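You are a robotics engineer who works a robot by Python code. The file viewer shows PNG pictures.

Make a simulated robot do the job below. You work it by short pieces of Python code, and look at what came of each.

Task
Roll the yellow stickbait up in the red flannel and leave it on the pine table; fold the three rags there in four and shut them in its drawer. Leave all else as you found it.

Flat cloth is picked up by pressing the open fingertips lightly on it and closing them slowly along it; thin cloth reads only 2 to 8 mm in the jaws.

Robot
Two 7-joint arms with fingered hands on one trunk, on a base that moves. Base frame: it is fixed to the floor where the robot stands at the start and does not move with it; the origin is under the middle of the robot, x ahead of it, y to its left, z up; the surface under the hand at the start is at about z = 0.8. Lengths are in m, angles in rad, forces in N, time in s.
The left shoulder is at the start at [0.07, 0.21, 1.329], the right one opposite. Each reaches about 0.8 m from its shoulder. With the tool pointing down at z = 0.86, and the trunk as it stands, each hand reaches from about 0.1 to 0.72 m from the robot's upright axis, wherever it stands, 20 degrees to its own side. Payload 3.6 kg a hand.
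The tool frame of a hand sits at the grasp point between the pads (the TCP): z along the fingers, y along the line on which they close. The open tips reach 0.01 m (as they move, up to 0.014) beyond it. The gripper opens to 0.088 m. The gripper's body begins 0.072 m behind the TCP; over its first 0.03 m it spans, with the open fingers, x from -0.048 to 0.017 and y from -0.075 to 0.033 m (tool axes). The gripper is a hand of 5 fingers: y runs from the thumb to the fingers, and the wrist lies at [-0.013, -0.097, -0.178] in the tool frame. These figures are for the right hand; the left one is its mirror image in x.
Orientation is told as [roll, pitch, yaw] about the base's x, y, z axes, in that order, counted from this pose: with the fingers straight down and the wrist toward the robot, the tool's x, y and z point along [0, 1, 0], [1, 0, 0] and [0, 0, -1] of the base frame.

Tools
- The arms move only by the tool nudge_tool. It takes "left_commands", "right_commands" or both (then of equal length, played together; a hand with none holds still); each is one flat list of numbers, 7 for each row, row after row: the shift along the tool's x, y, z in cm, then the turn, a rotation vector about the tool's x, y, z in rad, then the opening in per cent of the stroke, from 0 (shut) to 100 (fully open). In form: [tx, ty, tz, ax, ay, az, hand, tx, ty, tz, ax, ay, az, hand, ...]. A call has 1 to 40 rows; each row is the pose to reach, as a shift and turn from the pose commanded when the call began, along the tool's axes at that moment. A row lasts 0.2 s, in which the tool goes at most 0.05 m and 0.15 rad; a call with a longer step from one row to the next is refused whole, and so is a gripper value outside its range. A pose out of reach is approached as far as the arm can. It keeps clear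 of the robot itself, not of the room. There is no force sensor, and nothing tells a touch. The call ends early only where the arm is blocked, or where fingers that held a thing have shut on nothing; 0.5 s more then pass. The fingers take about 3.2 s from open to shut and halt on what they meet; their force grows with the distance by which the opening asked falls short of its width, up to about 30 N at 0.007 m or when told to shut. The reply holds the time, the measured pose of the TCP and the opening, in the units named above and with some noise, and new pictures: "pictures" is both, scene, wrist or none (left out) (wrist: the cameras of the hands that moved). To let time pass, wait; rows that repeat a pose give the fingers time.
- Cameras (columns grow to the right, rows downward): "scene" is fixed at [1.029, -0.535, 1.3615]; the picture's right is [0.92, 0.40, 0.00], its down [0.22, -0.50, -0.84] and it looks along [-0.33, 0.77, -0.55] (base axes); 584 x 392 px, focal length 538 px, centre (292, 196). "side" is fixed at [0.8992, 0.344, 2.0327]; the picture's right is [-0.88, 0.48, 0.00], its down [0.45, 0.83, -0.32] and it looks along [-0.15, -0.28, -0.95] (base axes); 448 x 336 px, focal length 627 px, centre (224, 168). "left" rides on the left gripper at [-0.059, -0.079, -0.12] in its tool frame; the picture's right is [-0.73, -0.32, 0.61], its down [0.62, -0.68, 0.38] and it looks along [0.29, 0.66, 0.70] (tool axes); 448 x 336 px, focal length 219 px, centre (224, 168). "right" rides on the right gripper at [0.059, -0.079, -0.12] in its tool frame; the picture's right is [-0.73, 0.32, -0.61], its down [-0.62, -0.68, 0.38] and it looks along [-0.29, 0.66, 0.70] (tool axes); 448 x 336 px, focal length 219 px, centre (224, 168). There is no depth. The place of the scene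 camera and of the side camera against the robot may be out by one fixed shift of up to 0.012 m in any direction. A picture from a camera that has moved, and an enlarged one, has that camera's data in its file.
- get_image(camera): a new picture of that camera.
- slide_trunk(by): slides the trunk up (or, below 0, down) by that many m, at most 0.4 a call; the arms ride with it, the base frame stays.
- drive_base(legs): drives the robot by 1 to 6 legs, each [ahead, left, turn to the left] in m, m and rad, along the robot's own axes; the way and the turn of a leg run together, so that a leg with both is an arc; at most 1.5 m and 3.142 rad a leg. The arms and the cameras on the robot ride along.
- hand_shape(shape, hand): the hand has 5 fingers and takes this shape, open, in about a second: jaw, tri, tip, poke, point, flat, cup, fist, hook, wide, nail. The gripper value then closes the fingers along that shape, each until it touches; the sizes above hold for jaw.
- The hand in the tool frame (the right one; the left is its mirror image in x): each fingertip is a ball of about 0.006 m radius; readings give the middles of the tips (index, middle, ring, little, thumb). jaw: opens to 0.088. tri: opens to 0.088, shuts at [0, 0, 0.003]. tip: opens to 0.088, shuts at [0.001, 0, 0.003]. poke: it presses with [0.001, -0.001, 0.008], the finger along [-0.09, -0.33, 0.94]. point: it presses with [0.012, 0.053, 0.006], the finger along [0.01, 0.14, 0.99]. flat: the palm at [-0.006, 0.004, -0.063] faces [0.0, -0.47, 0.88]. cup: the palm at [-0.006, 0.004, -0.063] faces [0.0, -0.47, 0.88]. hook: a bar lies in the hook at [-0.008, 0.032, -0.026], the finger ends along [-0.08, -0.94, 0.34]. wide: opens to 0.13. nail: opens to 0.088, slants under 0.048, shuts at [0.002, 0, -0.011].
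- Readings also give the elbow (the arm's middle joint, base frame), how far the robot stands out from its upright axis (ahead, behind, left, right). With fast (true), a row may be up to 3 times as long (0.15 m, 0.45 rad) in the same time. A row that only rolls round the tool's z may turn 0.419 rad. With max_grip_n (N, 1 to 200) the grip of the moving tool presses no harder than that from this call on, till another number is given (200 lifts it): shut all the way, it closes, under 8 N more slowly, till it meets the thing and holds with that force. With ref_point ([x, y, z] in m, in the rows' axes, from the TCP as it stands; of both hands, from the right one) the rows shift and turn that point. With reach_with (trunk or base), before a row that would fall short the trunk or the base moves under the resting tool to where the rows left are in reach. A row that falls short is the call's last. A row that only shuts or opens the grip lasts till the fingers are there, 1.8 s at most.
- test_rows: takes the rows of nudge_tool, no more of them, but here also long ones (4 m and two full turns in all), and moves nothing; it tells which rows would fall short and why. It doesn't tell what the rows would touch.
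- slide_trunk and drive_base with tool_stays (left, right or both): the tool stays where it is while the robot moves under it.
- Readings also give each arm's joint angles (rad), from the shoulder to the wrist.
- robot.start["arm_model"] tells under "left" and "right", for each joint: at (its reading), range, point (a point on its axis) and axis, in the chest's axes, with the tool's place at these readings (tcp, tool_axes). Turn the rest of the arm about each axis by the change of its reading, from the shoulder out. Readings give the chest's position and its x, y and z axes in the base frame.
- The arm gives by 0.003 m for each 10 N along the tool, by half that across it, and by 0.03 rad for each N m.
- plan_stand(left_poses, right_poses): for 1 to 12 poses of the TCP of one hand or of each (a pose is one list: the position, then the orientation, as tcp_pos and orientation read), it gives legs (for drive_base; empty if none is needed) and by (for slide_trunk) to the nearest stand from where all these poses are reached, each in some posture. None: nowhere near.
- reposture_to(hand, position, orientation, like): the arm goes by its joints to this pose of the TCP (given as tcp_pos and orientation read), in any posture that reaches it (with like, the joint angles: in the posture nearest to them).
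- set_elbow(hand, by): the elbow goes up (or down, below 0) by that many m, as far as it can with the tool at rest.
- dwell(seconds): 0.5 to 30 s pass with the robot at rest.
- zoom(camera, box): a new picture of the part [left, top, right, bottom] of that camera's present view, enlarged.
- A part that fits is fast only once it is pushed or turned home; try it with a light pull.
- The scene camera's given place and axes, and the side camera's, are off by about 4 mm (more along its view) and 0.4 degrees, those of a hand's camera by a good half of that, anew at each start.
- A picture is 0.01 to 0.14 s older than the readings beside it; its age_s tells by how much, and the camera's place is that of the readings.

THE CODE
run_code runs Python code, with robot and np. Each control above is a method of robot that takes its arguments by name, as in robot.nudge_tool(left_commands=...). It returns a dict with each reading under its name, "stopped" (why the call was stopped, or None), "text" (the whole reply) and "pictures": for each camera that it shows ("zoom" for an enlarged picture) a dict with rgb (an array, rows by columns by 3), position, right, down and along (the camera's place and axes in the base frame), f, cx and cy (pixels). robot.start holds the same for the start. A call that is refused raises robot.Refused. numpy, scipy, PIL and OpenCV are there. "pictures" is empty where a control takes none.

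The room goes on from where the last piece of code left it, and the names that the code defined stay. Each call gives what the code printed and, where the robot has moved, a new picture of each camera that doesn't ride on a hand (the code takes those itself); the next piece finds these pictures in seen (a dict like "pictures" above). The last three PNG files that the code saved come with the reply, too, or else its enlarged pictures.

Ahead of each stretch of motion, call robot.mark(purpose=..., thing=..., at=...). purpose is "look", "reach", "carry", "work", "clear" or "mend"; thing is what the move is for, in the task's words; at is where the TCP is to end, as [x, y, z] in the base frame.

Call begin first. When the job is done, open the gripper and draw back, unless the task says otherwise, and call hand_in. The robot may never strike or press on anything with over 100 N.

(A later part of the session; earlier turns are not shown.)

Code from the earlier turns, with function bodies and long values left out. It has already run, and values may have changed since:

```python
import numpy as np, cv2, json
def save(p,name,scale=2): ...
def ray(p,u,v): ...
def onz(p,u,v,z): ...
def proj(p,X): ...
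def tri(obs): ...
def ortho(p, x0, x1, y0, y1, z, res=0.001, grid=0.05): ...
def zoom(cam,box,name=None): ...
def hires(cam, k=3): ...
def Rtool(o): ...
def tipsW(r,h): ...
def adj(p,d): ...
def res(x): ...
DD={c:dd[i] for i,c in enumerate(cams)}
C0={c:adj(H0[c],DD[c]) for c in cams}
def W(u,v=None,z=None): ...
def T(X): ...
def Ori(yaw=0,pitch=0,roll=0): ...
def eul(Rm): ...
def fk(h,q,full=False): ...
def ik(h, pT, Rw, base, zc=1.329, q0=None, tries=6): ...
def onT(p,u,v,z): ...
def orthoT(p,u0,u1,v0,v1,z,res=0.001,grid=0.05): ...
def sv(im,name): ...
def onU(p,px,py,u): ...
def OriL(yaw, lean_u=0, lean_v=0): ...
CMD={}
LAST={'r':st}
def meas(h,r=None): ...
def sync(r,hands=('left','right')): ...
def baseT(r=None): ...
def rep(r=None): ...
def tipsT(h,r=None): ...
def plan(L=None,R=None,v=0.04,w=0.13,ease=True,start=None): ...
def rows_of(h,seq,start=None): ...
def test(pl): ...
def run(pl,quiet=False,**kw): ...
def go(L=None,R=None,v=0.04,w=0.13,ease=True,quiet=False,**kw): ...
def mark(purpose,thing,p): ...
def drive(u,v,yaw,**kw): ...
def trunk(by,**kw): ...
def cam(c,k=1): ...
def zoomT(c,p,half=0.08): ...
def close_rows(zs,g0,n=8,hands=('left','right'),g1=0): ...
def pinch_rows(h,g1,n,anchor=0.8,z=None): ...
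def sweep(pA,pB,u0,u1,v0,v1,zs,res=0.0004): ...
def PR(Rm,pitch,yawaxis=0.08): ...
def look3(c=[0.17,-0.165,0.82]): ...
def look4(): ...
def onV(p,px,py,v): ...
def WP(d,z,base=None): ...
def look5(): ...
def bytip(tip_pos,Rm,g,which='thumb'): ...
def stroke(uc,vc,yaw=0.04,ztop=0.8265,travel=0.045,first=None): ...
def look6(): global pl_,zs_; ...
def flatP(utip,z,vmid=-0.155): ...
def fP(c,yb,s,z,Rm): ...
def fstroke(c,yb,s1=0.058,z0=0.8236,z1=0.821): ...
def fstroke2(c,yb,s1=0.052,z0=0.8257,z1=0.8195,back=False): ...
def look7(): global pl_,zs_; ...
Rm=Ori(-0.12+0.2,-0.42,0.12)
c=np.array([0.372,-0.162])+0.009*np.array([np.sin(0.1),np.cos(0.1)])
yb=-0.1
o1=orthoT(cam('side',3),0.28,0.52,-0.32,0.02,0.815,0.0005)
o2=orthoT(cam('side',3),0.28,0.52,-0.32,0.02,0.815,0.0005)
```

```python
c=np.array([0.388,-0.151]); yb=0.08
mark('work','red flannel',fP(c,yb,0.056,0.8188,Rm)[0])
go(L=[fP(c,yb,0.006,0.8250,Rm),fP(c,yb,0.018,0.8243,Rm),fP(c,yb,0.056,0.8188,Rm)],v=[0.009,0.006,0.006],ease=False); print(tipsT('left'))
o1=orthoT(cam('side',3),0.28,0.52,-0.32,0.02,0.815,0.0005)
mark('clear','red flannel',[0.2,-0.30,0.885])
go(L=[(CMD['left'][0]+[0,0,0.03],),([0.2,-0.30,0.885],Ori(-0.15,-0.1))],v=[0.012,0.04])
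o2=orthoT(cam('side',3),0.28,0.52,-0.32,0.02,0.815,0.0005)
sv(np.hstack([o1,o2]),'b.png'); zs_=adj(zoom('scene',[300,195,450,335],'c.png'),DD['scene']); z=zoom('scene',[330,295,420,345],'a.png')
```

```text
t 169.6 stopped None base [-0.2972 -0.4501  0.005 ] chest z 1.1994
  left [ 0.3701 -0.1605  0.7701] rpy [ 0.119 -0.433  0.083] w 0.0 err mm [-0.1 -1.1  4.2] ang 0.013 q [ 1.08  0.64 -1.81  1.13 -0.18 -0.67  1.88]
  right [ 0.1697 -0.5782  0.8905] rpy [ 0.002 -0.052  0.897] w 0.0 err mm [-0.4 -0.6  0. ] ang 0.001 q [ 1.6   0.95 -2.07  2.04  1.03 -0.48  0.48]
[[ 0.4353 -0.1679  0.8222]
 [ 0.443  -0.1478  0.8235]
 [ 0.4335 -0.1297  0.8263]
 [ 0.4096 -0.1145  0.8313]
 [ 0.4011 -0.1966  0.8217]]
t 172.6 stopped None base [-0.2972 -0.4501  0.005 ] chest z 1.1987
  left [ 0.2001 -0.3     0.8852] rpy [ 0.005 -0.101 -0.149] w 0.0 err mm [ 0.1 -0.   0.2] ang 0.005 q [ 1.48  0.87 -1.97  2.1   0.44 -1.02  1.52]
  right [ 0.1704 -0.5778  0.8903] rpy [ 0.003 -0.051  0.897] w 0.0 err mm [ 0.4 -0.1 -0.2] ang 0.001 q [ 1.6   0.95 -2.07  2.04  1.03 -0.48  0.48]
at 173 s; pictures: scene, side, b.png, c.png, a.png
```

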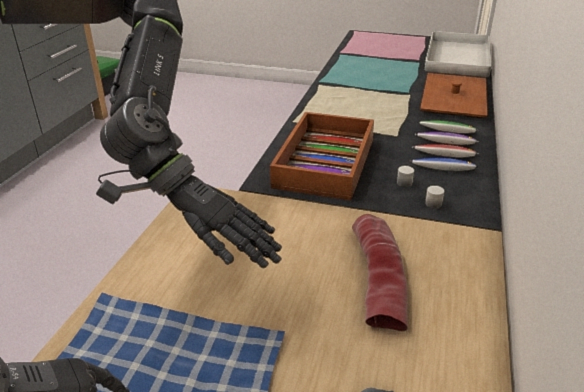

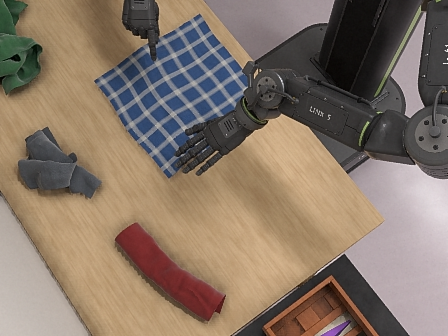

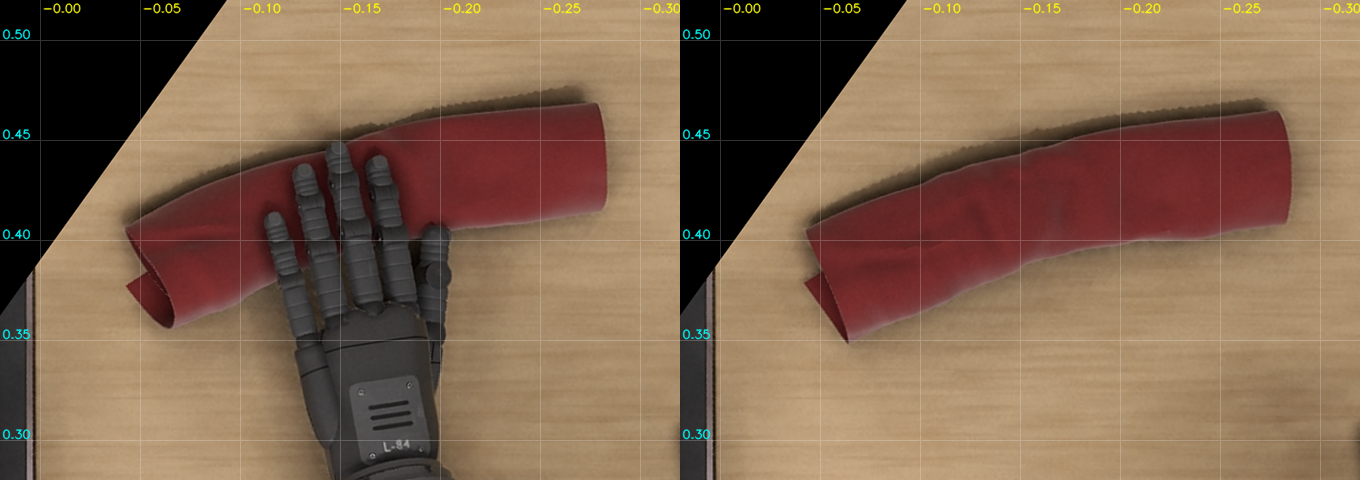

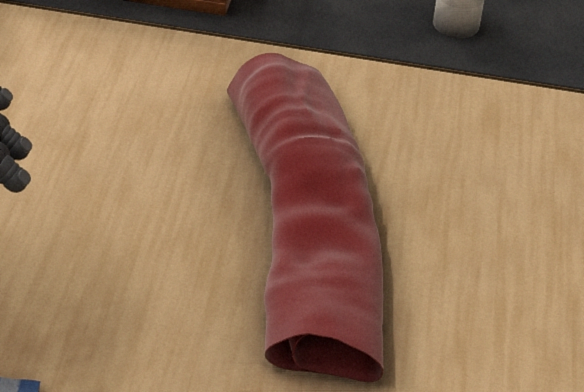

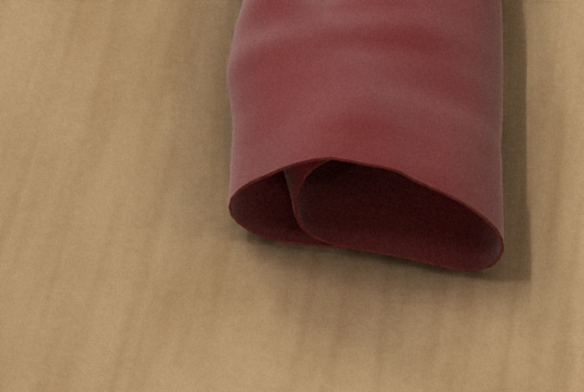

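```python
ps_=cam('side',3)
def edges_mask(p,u0,u1,v0,v1,z,col,res=0.001):
    im=orthoT(p,u0,u1,v0,v1,z,res,0).astype(int); r_,g_,b_=im[...,0],im[...,1],im[...,2]
    return im,(r_-b_<22)
im,m=edges_mask(C0['side'],0.005,0.345,-0.64,-0.305,0.804,'blue')
for v_ in (-0.34,-0.382,-0.467,-0.552,-0.595):
    j=int(round((-0.305-v_)/0.001)); idx=np.where(m[:,j-2:j+3].mean(1)>0.5)[0]; print(v_,0.345-idx.max()*0.001,0.345-idx.min()*0.001)
mark('reach','blue checked rag',[0.17,-0.382,0.808])
for h in ('left','right'):
    r=robot.hand_shape(shape='jaw',hand=h); LAST['r']=r; CMD[h][2]=100
rep()
```

```text
-0.34 0.022999999999999965 0.307
-0.382 0.030999999999999972 0.30899999999999994
-0.467 0.032999999999999974 0.31699999999999995
-0.552 0.034999999999999976 0.31099999999999994
-0.595 0.02999999999999997 0.31199999999999994
t 174.4 stopped None base [-0.2972 -0.4501  0.005 ] chest z 1.1987
  left [ 0.2001 -0.3004  0.8856] rpy [ 0.005 -0.099 -0.149] w 0.0828 err mm [ 0.1 -0.4  0.6] ang 0.005 q [ 1.48  0.87 -1.97  2.1   0.45 -1.02  1.52]
  right [ 0.1704 -0.5778  0.8902] rpy [ 0.003 -0.051  0.897] w 0.0789 err mm [ 0.4 -0.1 -0.3] ang 0.001 q [ 1.6   0.95 -2.07  2.04  1.03 -0.48  0.48]
at 174 s; pictures: scene, side, 976_zoom.png, 977_zoom.png, 978_zoom.png
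```

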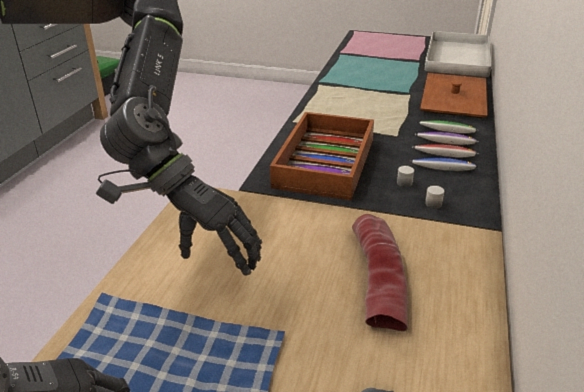

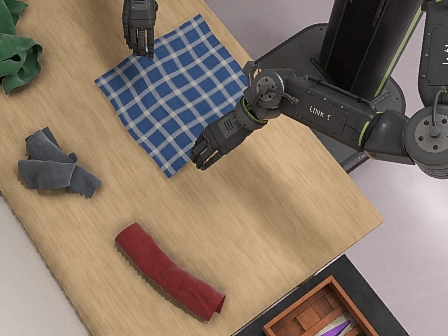

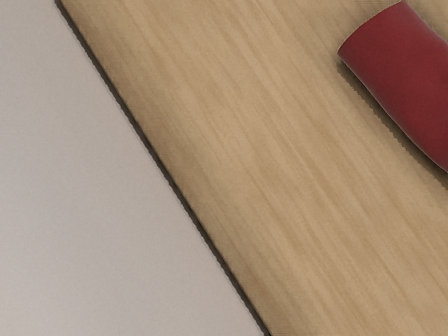

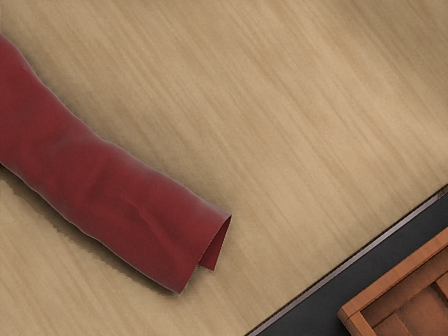

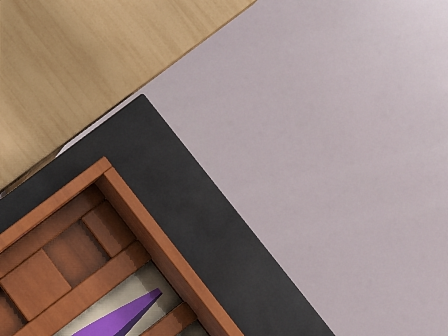

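```python
RL,RR=Ori(-0.03),Ori(0.05)
qL=np.array([0.169,-0.375,0.808]); qR=np.array([0.172,-0.560,0.808])
pl=plan(L=[(qL+[0,0.005,0.03],RL,80),(qL,RL,80)],R=[(qR+[0,0,0.03],RR,80),(qR,RR,80)],v=[0.035,0.01])
r=test(pl)
if 'every row' in r['text']:
    mark('reach','blue checked rag',qL)
    run(pl); print(tipsT('left')); print(tipsT('right'))
```

```text
12 rows: every row is in reach
left fingertips at the last pose, as now bent (base frame): [[0.743, -0.132, 0.806], [0.742, -0.118, 0.805], [0.741, -0.104, 0.808], [0.737, -0.091, 0.824], [0.642, -0.137, 0.807]]
right fingertips at the last pose, as now bent (base frame): [[0.768, -0.301, 0.806], [0.767, -0.315, 0.804], [0.771, -0.329, 0.807], [0.769, -0.343, 0.822], [0.671, -0.323, 0.806]]
t 177.5 stopped None base [-0.2972 -0.4501  0.005 ] chest z 1.199
  left [ 0.1689 -0.376   0.8101] rpy [ 0.    -0.003 -0.03 ] w 0.0706 err mm [-0.1 -1.   2.1] ang 0.003 q [ 1.28  0.56 -1.95  1.95  0.41 -1.22  1.75]
  right [ 0.172  -0.56    0.8097] rpy [-0.002 -0.009  0.05 ] w 0.0677 err mm [-0.   0.   1.7] ang 0.009 q [ 1.16  0.72 -1.81  1.99  0.36 -1.18  1.59]
[[ 0.2086 -0.3825  0.8063]
 [ 0.2092 -0.3684  0.8076]
 [ 0.2081 -0.3552  0.8101]
 [ 0.2089 -0.3417  0.8225]
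 [ 0.1302 -0.3749  0.8069]]
[[ 0.2127 -0.5535  0.807 ]
 [ 0.2138 -0.5662  0.8073]
 [ 0.2145 -0.5807  0.8101]
 [ 0.2152 -0.5944  0.8234]
 [ 0.1304 -0.5622  0.8066]]
at 178 s; pictures: scene, side
```

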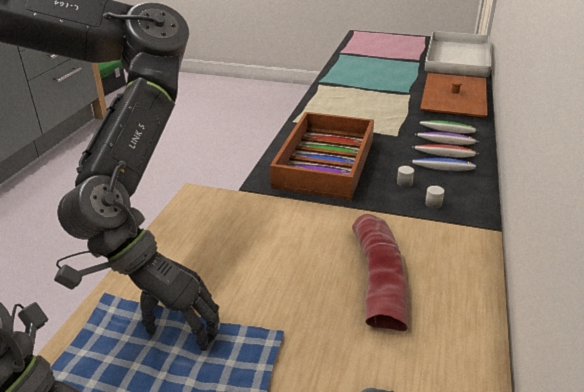

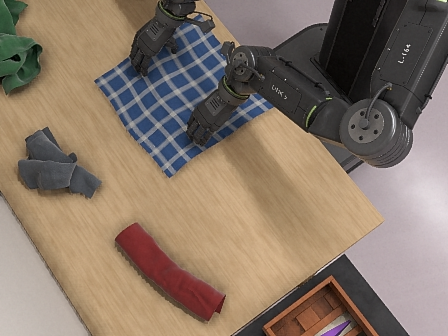

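```python
mark('work','blue checked rag',qL)
r=run({h:pinch_rows(h,45,9,anchor=0,z=0.8085) for h in ('left','right')},max_grip_n=20)
sv(cam('left',2)['rgb'],'a.png'); sv(cam('right',2)['rgb'],'b.png'); print(LAST['r']['left_fingertips'],LAST['r']['right_fingertips'])
```

```text
STOPPED time: 180.6
left_tcp_pos: [0.6935, -0.1328, 0.8104]
left_orientation: [0.0, -0.002, 0.096]
left_grip_width: 0.0604
left_shape: jaw
left_fingertips: [[-0.0049, 0.0355, 0.0043], [0.009, 0.0351, 0.0033], [0.0228, 0.0354, 0.0007], [0.0363, 0.0361, -0.0109], [-0.0007, -0.0377, 0.0017]]
left_joint angles: [1.279, 0.564, -1.951, 1.946, 0.417, -1.216, 1.747]
left_elbow: [0.52, 0.126, 1.11]
right_tcp_pos: [0.7202, -0.3145, 0.8101]
right_orientation: [0.0, -0.004, 0.178]
right_grip_width: 0.0337
right_shape: jaw
right_fingertips: [[0.0051, 0.0218, 0.0025], [-0.0092, 0.0268, 0.0029], [-0.0225, 0.0279, 0.0004], [-0.0361, 0.0297, -0.0104], [0.0013, -0.011, -0.0003]]
right_joint angles: [1.159, 0.723, -1.808, 1.984, 0.367, -1.182, 1.588]
right_elbow: [0.584, -0.615, 1.093]
left joints allow a turn about the tool's z of: [1.047, -1.745]
right joints allow a turn about the tool's z of: [1.745, -1.047]
trunk travel left (down, up): [-0.735, 0.205]
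robot x, y, heading: [0.2397, -0.2644, 0.131]
stands out: [0.53, 0.27, 0.42, 0.46]
chest position: [0.2424, -0.265, 1.1987]
chest axes: [[0.9912, 0.1323, -0.0022], [-0.1323, 0.9912, 0.0002], [0.0022, 0.0001, 1.0]]
stopped in row 4 (left hand): the held thing left the tool; the commanded pose is now the measured one
t 180.6 stopped stopped in row 4 (left hand): the held thing left the tool; the commanded pose is now the measured one base [-0.2972 -0.4501  0.005 ] chest z 1.1987
  left [ 0.1695 -0.3766  0.8104] rpy [-0.    -0.002 -0.03 ] w 0.0604 err mm [ 0.5 -1.6  1.9] ang 0.002 q [ 1.28  0.56 -1.95  1.95  0.42 -1.22  1.75]
  right [ 0.1732 -0.5602  0.8101] rpy [ 0.    -0.004  0.052] w 0.0337 err mm [ 1.2 -0.2  1.6] ang 0.004 q [ 1.16  0.72 -1.81  1.98  0.37 -1.18  1.59]
[[-0.0049, 0.0355, 0.0043], [0.009, 0.0351, 0.0033], [0.0228, 0.0354, 0.0007], [0.0363, 0.0361, -0.0109], [-0.0007, -0.0377, 0.0017]] [[0.0051, 0.0218, 0.0025], [-0.0092, 0.0268, 0.0029], [-0.0225, 0.0279, 0.0004], [-0.0361, 0.0297, -0.0104], [0.0013, -0.011, -0.0003]]
at 181 s; pictures: scene, side, a.png, b.png
```

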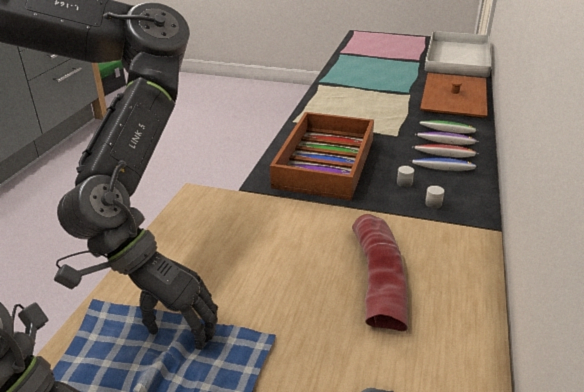

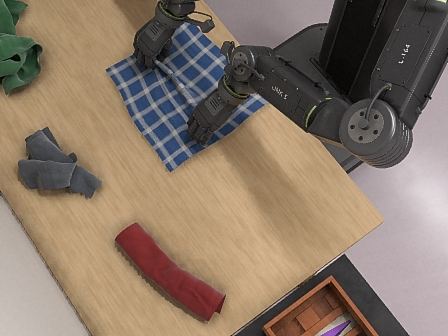

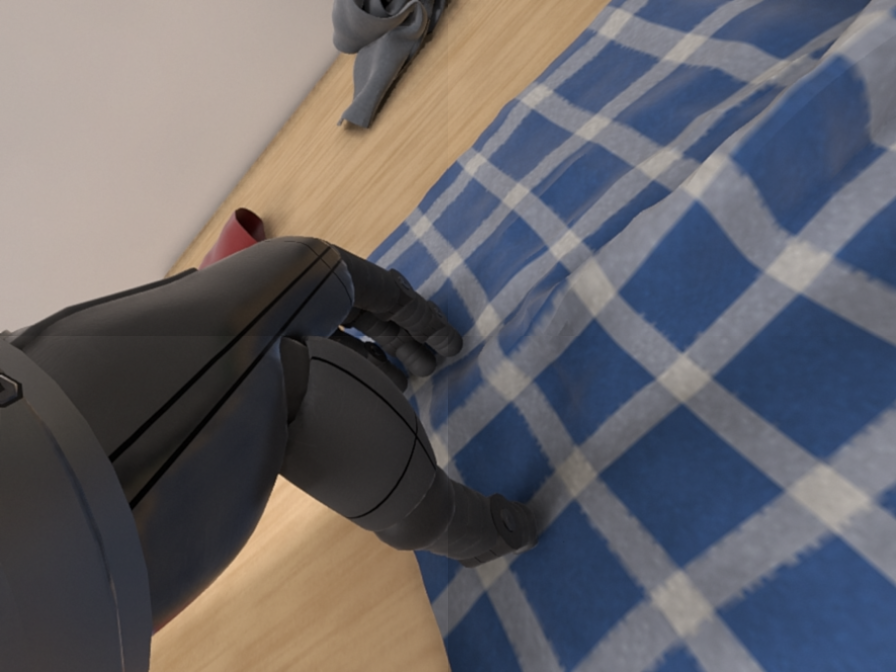

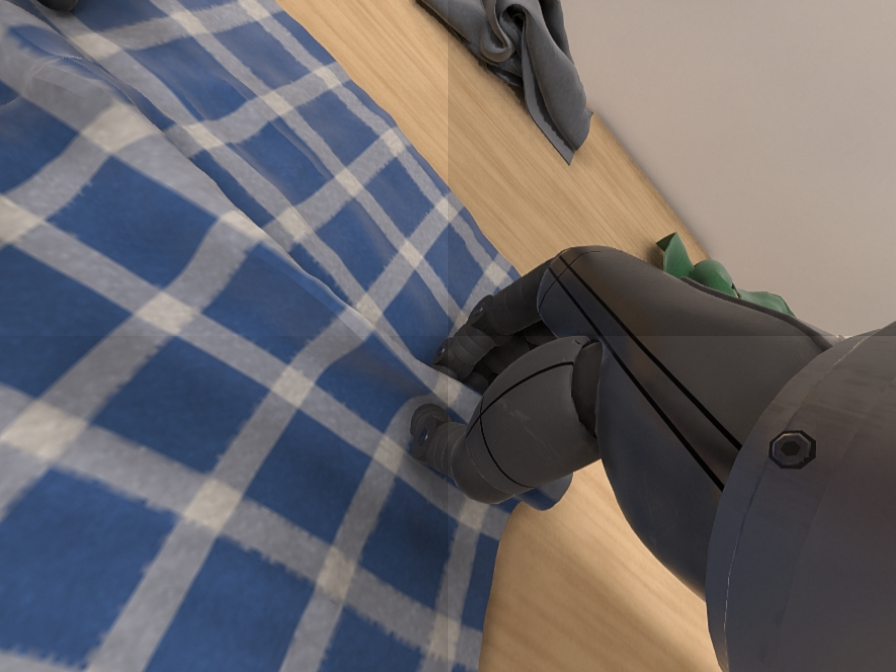

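```python
def shut(hands,dz=-0.0015,n=12,**kw):
    pl={}
    for h in hands:
        p,Rm_,g=CMD[h]; d=dz[h] if isinstance(dz,dict) else dz
        pl[h]=[[p+[0,0,d],Rm_,0] for i in range(n)]
    return run(pl,**kw)
r=shut(('left','right'),{'left':-0.0018,'right':-0.0005},n=6,max_grip_n=20)
sv(cam('left',2)['rgb'],'a.png'); sv(cam('right',2)['rgb'],'b.png'); print(LAST['r']['left_fingertips'],LAST['r']['right_fingertips'])
sv(orthoT(cam('side',3),-0.02,0.36,-0.66,-0.28,0.804,0.0006),'c.png')
```

```text
t 183.3 stopped None base [-0.2972 -0.4501  0.005 ] chest z 1.1988
  left [ 0.1695 -0.3775  0.8109] rpy [-0.002 -0.003 -0.03 ] w 0.0178 err mm [-0.  -0.9  2.3] ang 0.002 q [ 1.28  0.56 -1.95  1.95  0.42 -1.22  1.75]
  right [ 0.1723 -0.5605  0.81  ] rpy [ 0.    -0.004  0.052] w 0.0033 err mm [-0.8 -0.3  0.4] ang 0.0 q [ 1.16  0.72 -1.81  1.99  0.36 -1.18  1.59]
[[-0.0047, 0.0185, 0.0032], [0.0091, 0.0122, 0.0034], [0.0226, 0.0059, 0.0006], [0.0358, 0.0083, -0.0094], [-0.0005, -0.0172, 0.0029]] [[0.0112, 0.0053, 0.0024], [-0.0092, 0.007, 0.0017], [-0.0231, 0.0036, 0.0003], [-0.0355, 0.0054, -0.0097], [0.0013, -0.0005, -0.0016]]
at 184 s; pictures: scene, side, a.png, b.png, c.png
```

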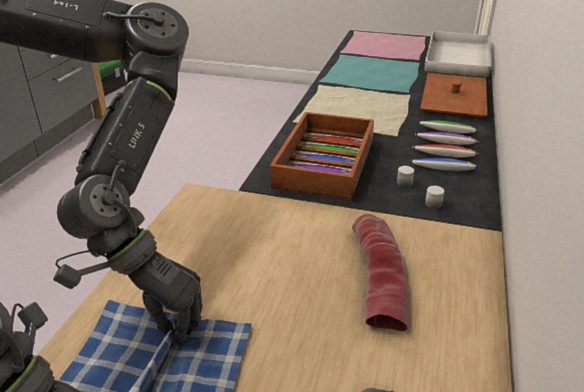

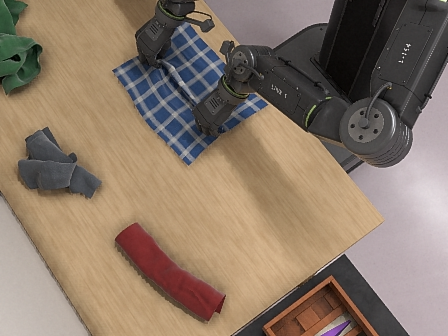

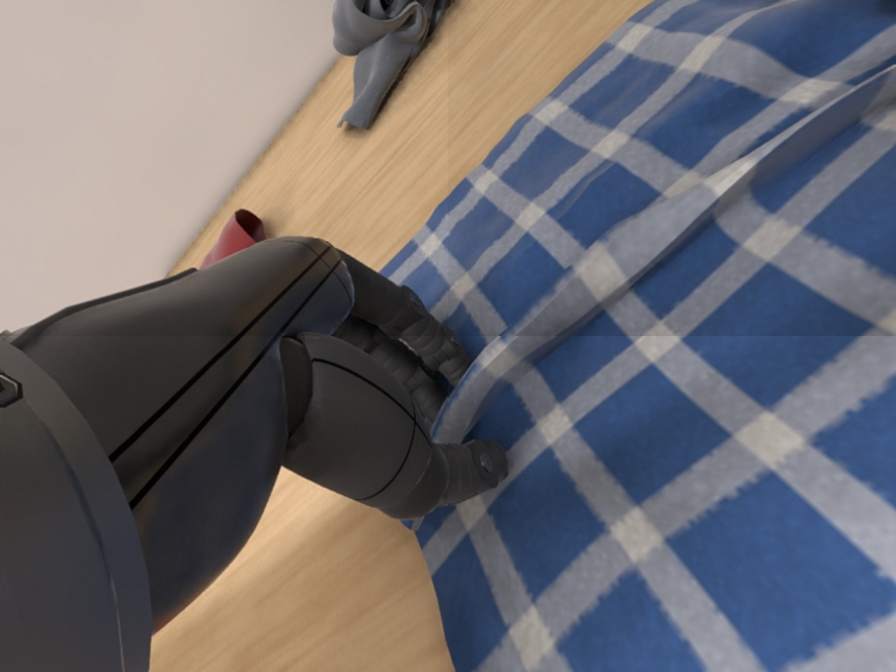

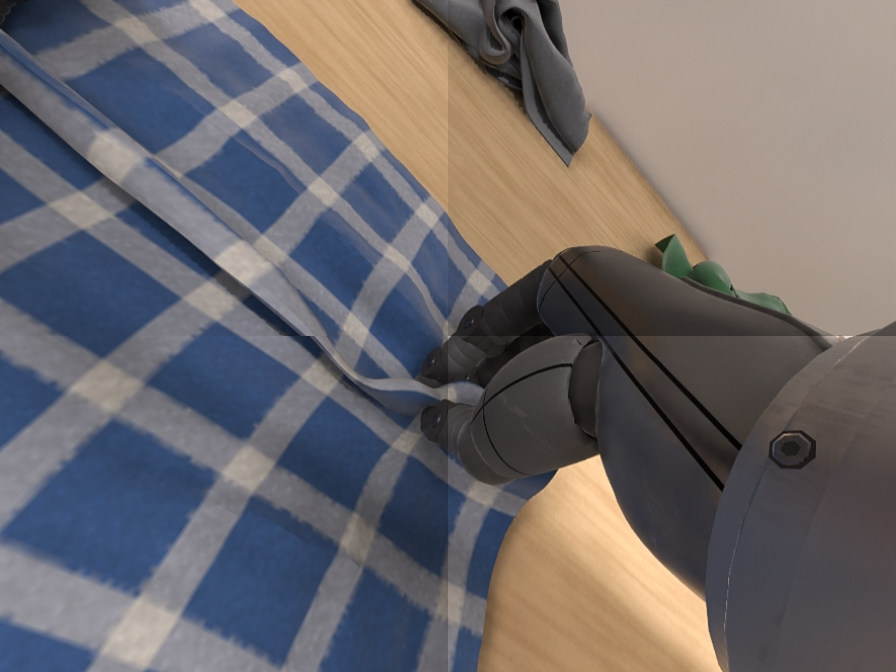

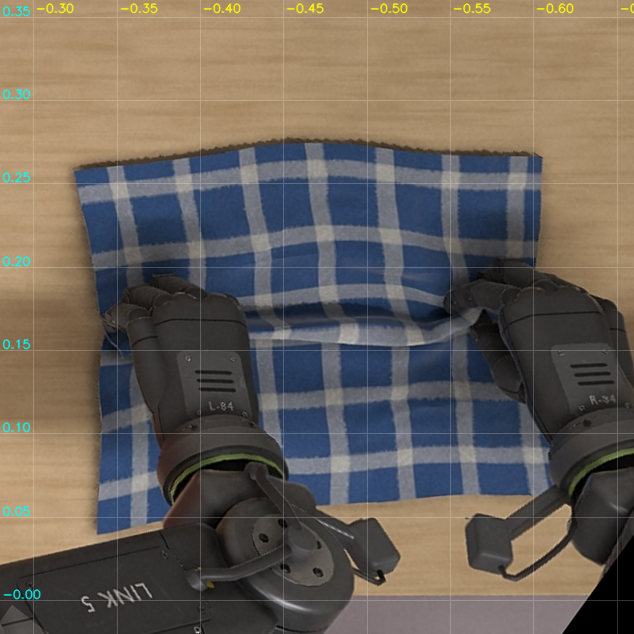

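```python
r=shut(('left',),0.0022,n=5,max_grip_n=20)
print(LAST['r']['left_fingertips'])
ps_=cam('side',3); sv(orthoT(ps_,-0.02,0.36,-0.66,-0.28,0.804,0.0006),'c.png'); sv(cam('left',2)['rgb'],'a.png')
```

```text
t 185.4 stopped None base [-0.2972 -0.4501  0.005 ] chest z 1.1988
  left [ 0.1688 -0.3764  0.8112] rpy [ 0.     0.002 -0.03 ] w 0.0 err mm [-0.7  0.2  0.4] ang 0.004 q [ 1.28  0.56 -1.95  1.95  0.42 -1.22  1.74]
  right [ 0.1723 -0.56    0.8105] rpy [ 0.    -0.004  0.052] w 0.0003 err mm [-0.9  0.2  0.9] ang 0.0 q [ 1.16  0.72 -1.81  1.99  0.37 -1.18  1.59]
[[-0.0058, 0.0032, 0.0038], [0.0087, -0.0012, 0.0027], [0.0237, -0.0015, 0.0003], [0.0356, 0.0001, -0.0099], [-0.0009, -0.008, 0.0028]]
at 185 s; pictures: scene, side, c.png, a.png
```

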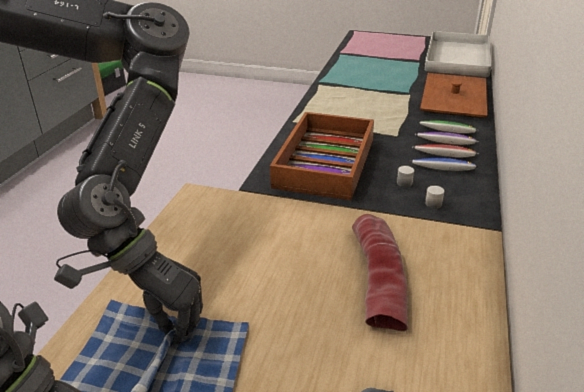

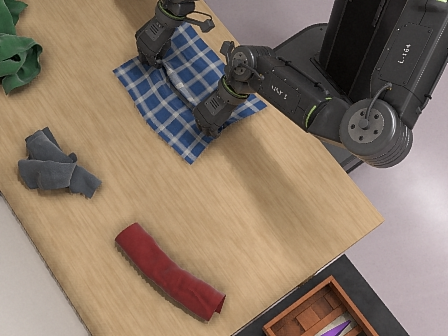

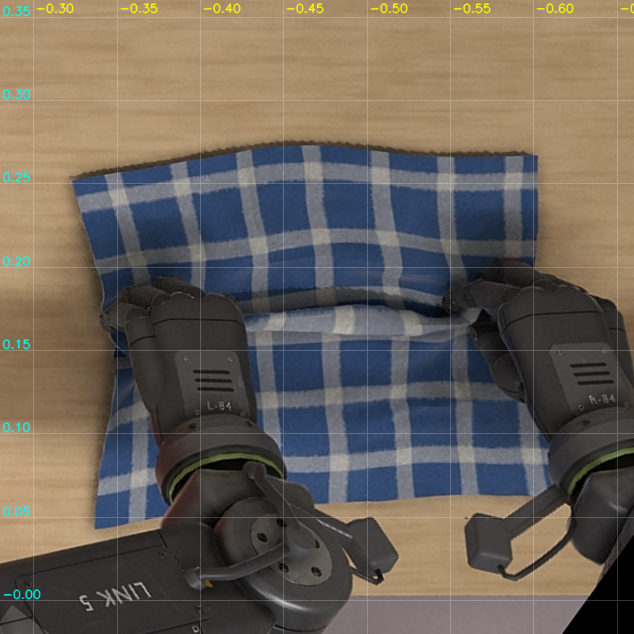

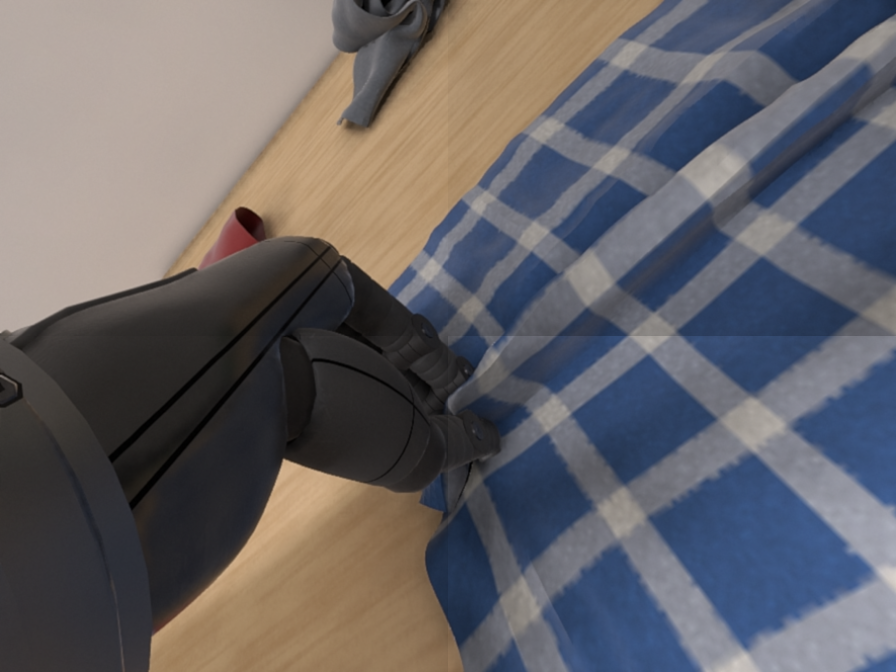

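```python
vL,vR=CMD['left'][0][1],CMD['right'][0][1]
def both(u,z,pitch=0,g=None,dv=0):
    return ([u-0.003,vL+dv,z],OriL(-0.03,pitch),g),([u+0.003,vR-dv,z],OriL(0.05,pitch),g)
def go2(wps,**kw): return go(L=[w[0] for w in wps],R=[w[1] for w in wps],**kw)
def plan2(wps,**kw): return plan(L=[w[0] for w in wps],R=[w[1] for w in wps],**kw)
up=[both(0.18,0.85),both(0.24,0.938)]
lay=[both(0.218,0.912,-0.1),both(0.17,0.866,-0.3),both(0.125,0.833,-0.45),both(0.098,0.823,-0.5)]
test(plan2(up+lay))
mark('work','blue checked rag',[0.24,vL,0.938])
go2(up,v=[0.018,0.025])
sv(cam('left',2)['rgb'],'a.png'); sv(cam('right',2)['rgb'],'b.png')
```

```text
11 rows: left hand would fall short: row 9, 10, 11 (row 9: joint 3, 6 at its end (1 is at the shoulder); short by 0.029 m and 0.087 rad; another posture of the arm reaches the last pose; with reach_with the robot looks for a place from which the rows are in reach)
left fingertips at the last pose, as now bent (base frame): [[0.624, -0.147, 0.82], [0.619, -0.133, 0.819], [0.615, -0.119, 0.822], [0.611, -0.106, 0.832], [0.614, -0.143, 0.816]]
right fingertips at the last pose, as now bent (base frame): [[0.652, -0.314, 0.822], [0.658, -0.332, 0.824], [0.652, -0.346, 0.824], [0.651, -0.36, 0.833], [0.648, -0.325, 0.824]]
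t 187.9 stopped None base [-0.2972 -0.4501  0.005 ] chest z 1.1989
  left [ 0.2362 -0.3766  0.9378] rpy [ 0.     0.002 -0.03 ] w 0.0 err mm [-0.8  0.  -0.2] ang 0.002 q [ 1.54  0.58 -1.8   1.91  0.8  -1.23  1.5 ]
  right [ 0.2418 -0.5597  0.9374] rpy [-0.002 -0.002  0.052] w 0.0003 err mm [-1.2  0.5 -0.6] ang 0.003 q [ 1.43  0.72 -1.66  1.94  0.76 -1.23  1.34]
at 188 s; pictures: scene, side, a.png, b.png
```

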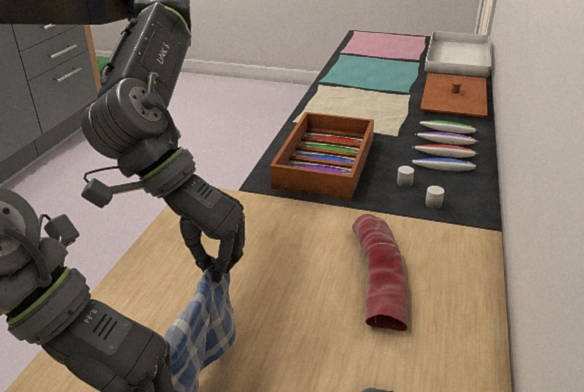

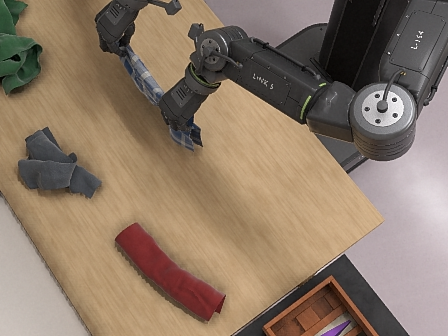

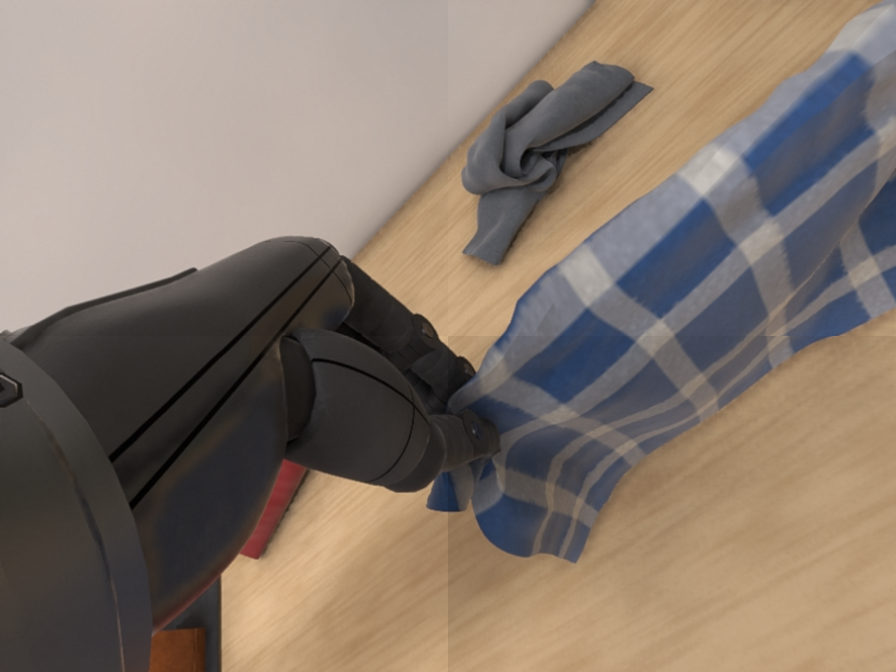

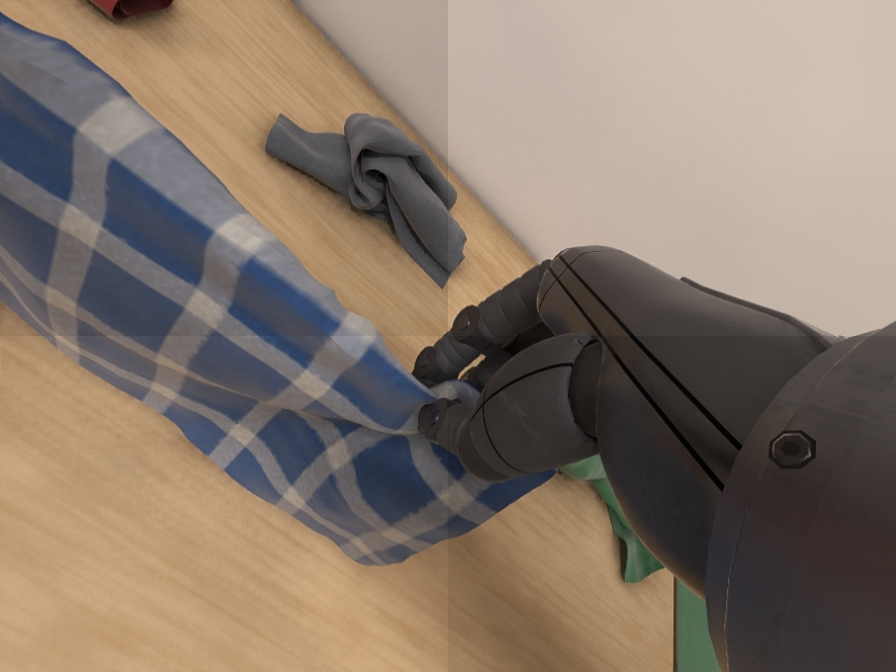

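```python
def both(u,z,pitch=0,g=None,dv=0,yl=-0.03,yr=0.05):
    return ([u-0.003,vL+dv,z],OriL(yl,pitch),g),([u+0.003,vR-dv,z],OriL(yr,pitch),g)
for yl,pe,ue in [(-0.2,-0.45,0.105),(-0.15,-0.35,0.11),(-0.3,-0.45,0.105)]:
    lay=[both(0.22,0.912,0.2*pe,yl=yl*0.4),both(0.175,0.866,0.6*pe,yl=yl*0.8),both(0.132,0.833,0.9*pe,yl=yl),both(ue,0.823,pe,yl=yl),both(ue-0.04,0.83,pe,yl=yl)]
    print(yl,pe,ue); test(plan2(lay))
for zc in (1.2,1.28):
    print(ik('left',[0.065,vL,0.83],OriL(-0.03,-0.5),baseT(),zc,q0=[0.3,0.5,-1.2,1.9,-0.7,-1.2,1.5],tries=1))
```

```text
-0.2 -0.45 0.105
8 rows: every row is in reach
left fingertips at the last pose, as now bent (base frame): [[0.591, -0.152, 0.827], [0.587, -0.137, 0.827], [0.586, -0.122, 0.831], [0.584, -0.11, 0.842], [0.581, -0.146, 0.823]]
right fingertips at the last pose, as now bent (base frame): [[0.619, -0.318, 0.829], [0.625, -0.336, 0.83], [0.619, -0.351, 0.83], [0.618, -0.364, 0.84], [0.616, -0.329, 0.831]]
-0.15 -0.35 0.11
7 rows: every row is in reach
left fingertips at the last pose, as now bent (base frame): [[0.596, -0.151, 0.826], [0.592, -0.137, 0.827], [0.59, -0.122, 0.83], [0.589, -0.109, 0.841], [0.585, -0.146, 0.824]]
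right fingertips at the last pose, as now bent (base frame): [[0.624, -0.317, 0.828], [0.63, -0.336, 0.83], [0.624, -0.35, 0.83], [0.624, -0.363, 0.84], [0.621, -0.328, 0.831]]
-0.3 -0.45 0.105
8 rows: every row is in reach
left fingertips at the last pose, as now bent (base frame): [[0.59, -0.152, 0.826], [0.588, -0.137, 0.827], [0.588, -0.123, 0.832], [0.587, -0.111, 0.843], [0.581, -0.145, 0.823]]
right fingertips at the last pose, as now bent (base frame): [[0.619, -0.318, 0.829], [0.625, -0.336, 0.83], [0.619, -0.351, 0.83], [0.618, -0.364, 0.84], [0.616, -0.329, 0.831]]
(np.float64(0.0), array([-0.12,  0.54, -0.99,  2.24, -0.85, -1.2 ,  1.19]), 0.22, array([-0.24, -0.1 ,  0.92]))
(np.float64(0.0), array([-0.03,  0.55, -1.13,  1.96, -0.96, -1.13,  1.5 ]), 0.28, array([-0.22, -0.1 ,  1.01]))
at 189 s; pictures: scene, side
```

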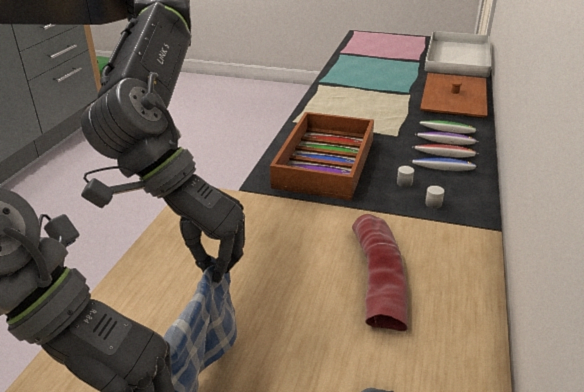

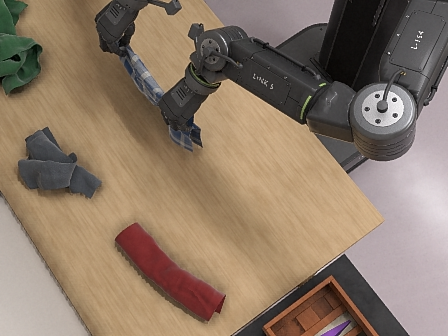

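```python
yl,pe,ue=-0.2,-0.45,0.105
lay=[both(0.222,0.914,0.2*pe,yl=yl*0.4,dv=0.002),both(0.175,0.866,0.6*pe,yl=yl*0.8,dv=0.003),both(0.132,0.833,0.9*pe,yl=yl,dv=0.003),both(ue,0.822,pe,yl=yl,dv=0.003)]
mark('work','blue checked rag',[ue,vL,0.822])
go2(lay,v=0.018)
sv(cam('left',2)['rgb'],'a.png'); sv(cam('right',2)['rgb'],'b.png'); sv(orthoT(cam('side',3),-0.02,0.30,-0.66,-0.28,0.806,0.0006),'c.png')
```

```text
t 191.7 stopped None base [-0.2972 -0.4501  0.005 ] chest z 1.1982
  left [ 0.1009 -0.3727  0.8212] rpy [ 0.099 -0.436 -0.22 ] w 0.0 err mm [-1.1  0.9 -0.8] ang 0.006 q [ 0.74  0.72 -1.74  2.2  -0.48 -1.42  1.56]
  right [ 0.1067 -0.5625  0.8211] rpy [-0.03  -0.45   0.061] w 0.0003 err mm [-1.3  0.7 -0.9] ang 0.006 q [ 0.6   0.81 -1.59  2.22 -0.53 -1.41  1.62]
at 192 s; pictures: scene, side, a.png, b.png, c.png
```

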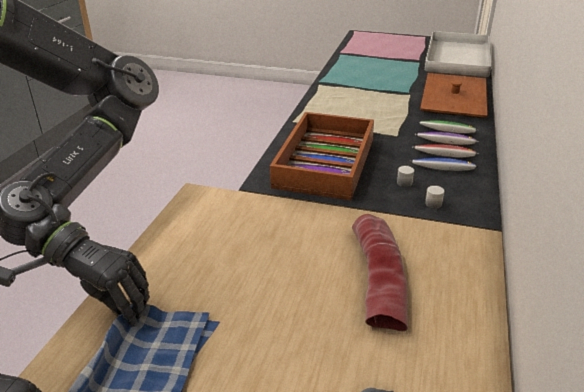

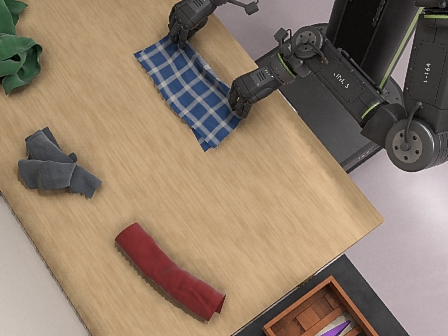

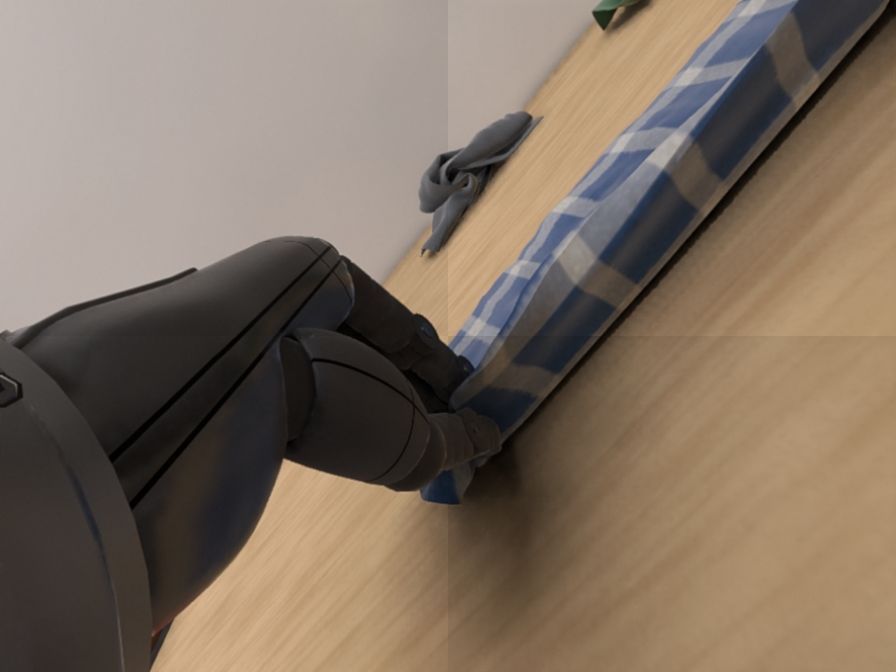

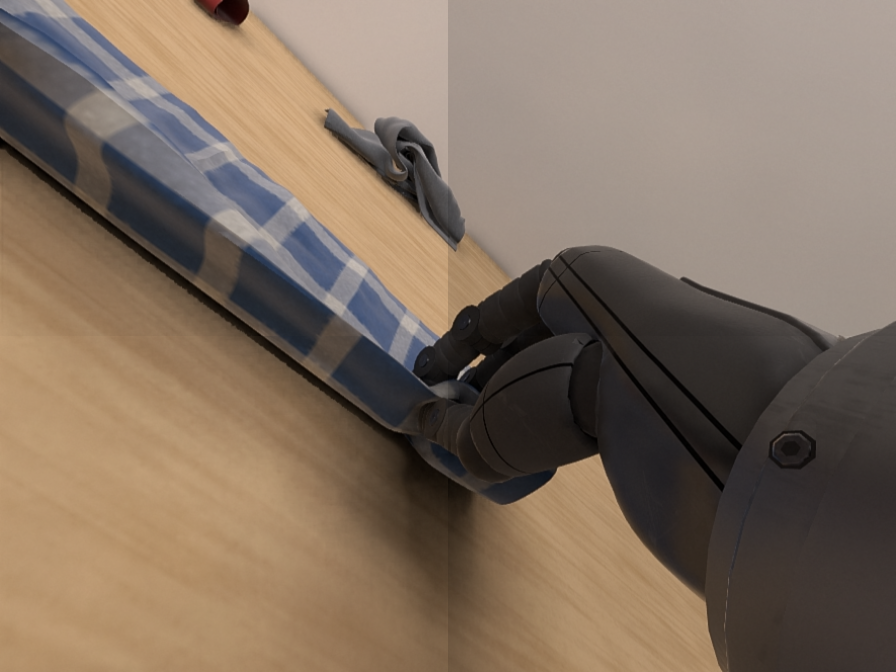

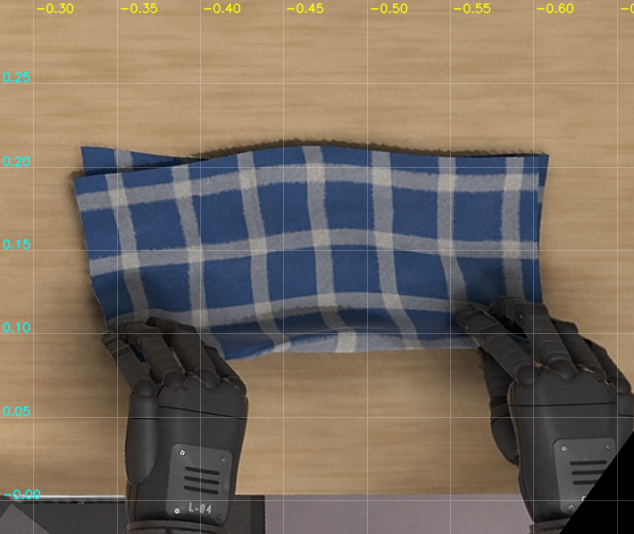

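```python
import inspect
rep()
```

```text
t 191.7 stopped None base [-0.2972 -0.4501  0.005 ] chest z 1.1982
  left [ 0.1009 -0.3727  0.8212] rpy [ 0.099 -0.436 -0.22 ] w 0.0 err mm [-1.1  0.9 -0.8] ang 0.006 q [ 0.74  0.72 -1.74  2.2  -0.48 -1.42  1.56]
  right [ 0.1067 -0.5625  0.8211] rpy [-0.03  -0.45   0.061] w 0.0003 err mm [-1.3  0.7 -0.9] ang 0.006 q [ 0.6   0.81 -1.59  2.22 -0.53 -1.41  1.62]
at 192 s; pictures: none, as the robot has not moved
```

```python
S=cam('scene',2); D=cam('side',2)
sv(S['rgb'],'s.png'); sv(orthoT(D,-0.1,0.62,-0.95,0.05,0.80,res=0.001),'o.png')
l=cam('left'); r_=cam('right'); sv(np.hstack([l['rgb'],r_['rgb']]),'w.png')
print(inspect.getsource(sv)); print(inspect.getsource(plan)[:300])
```

```text
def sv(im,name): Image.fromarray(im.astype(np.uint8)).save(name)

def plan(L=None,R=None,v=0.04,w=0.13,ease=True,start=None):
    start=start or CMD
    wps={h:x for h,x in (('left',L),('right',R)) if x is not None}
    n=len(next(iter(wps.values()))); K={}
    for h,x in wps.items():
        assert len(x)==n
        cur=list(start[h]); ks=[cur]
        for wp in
at 192 s; pictures: s.png, o.png, w.png
```

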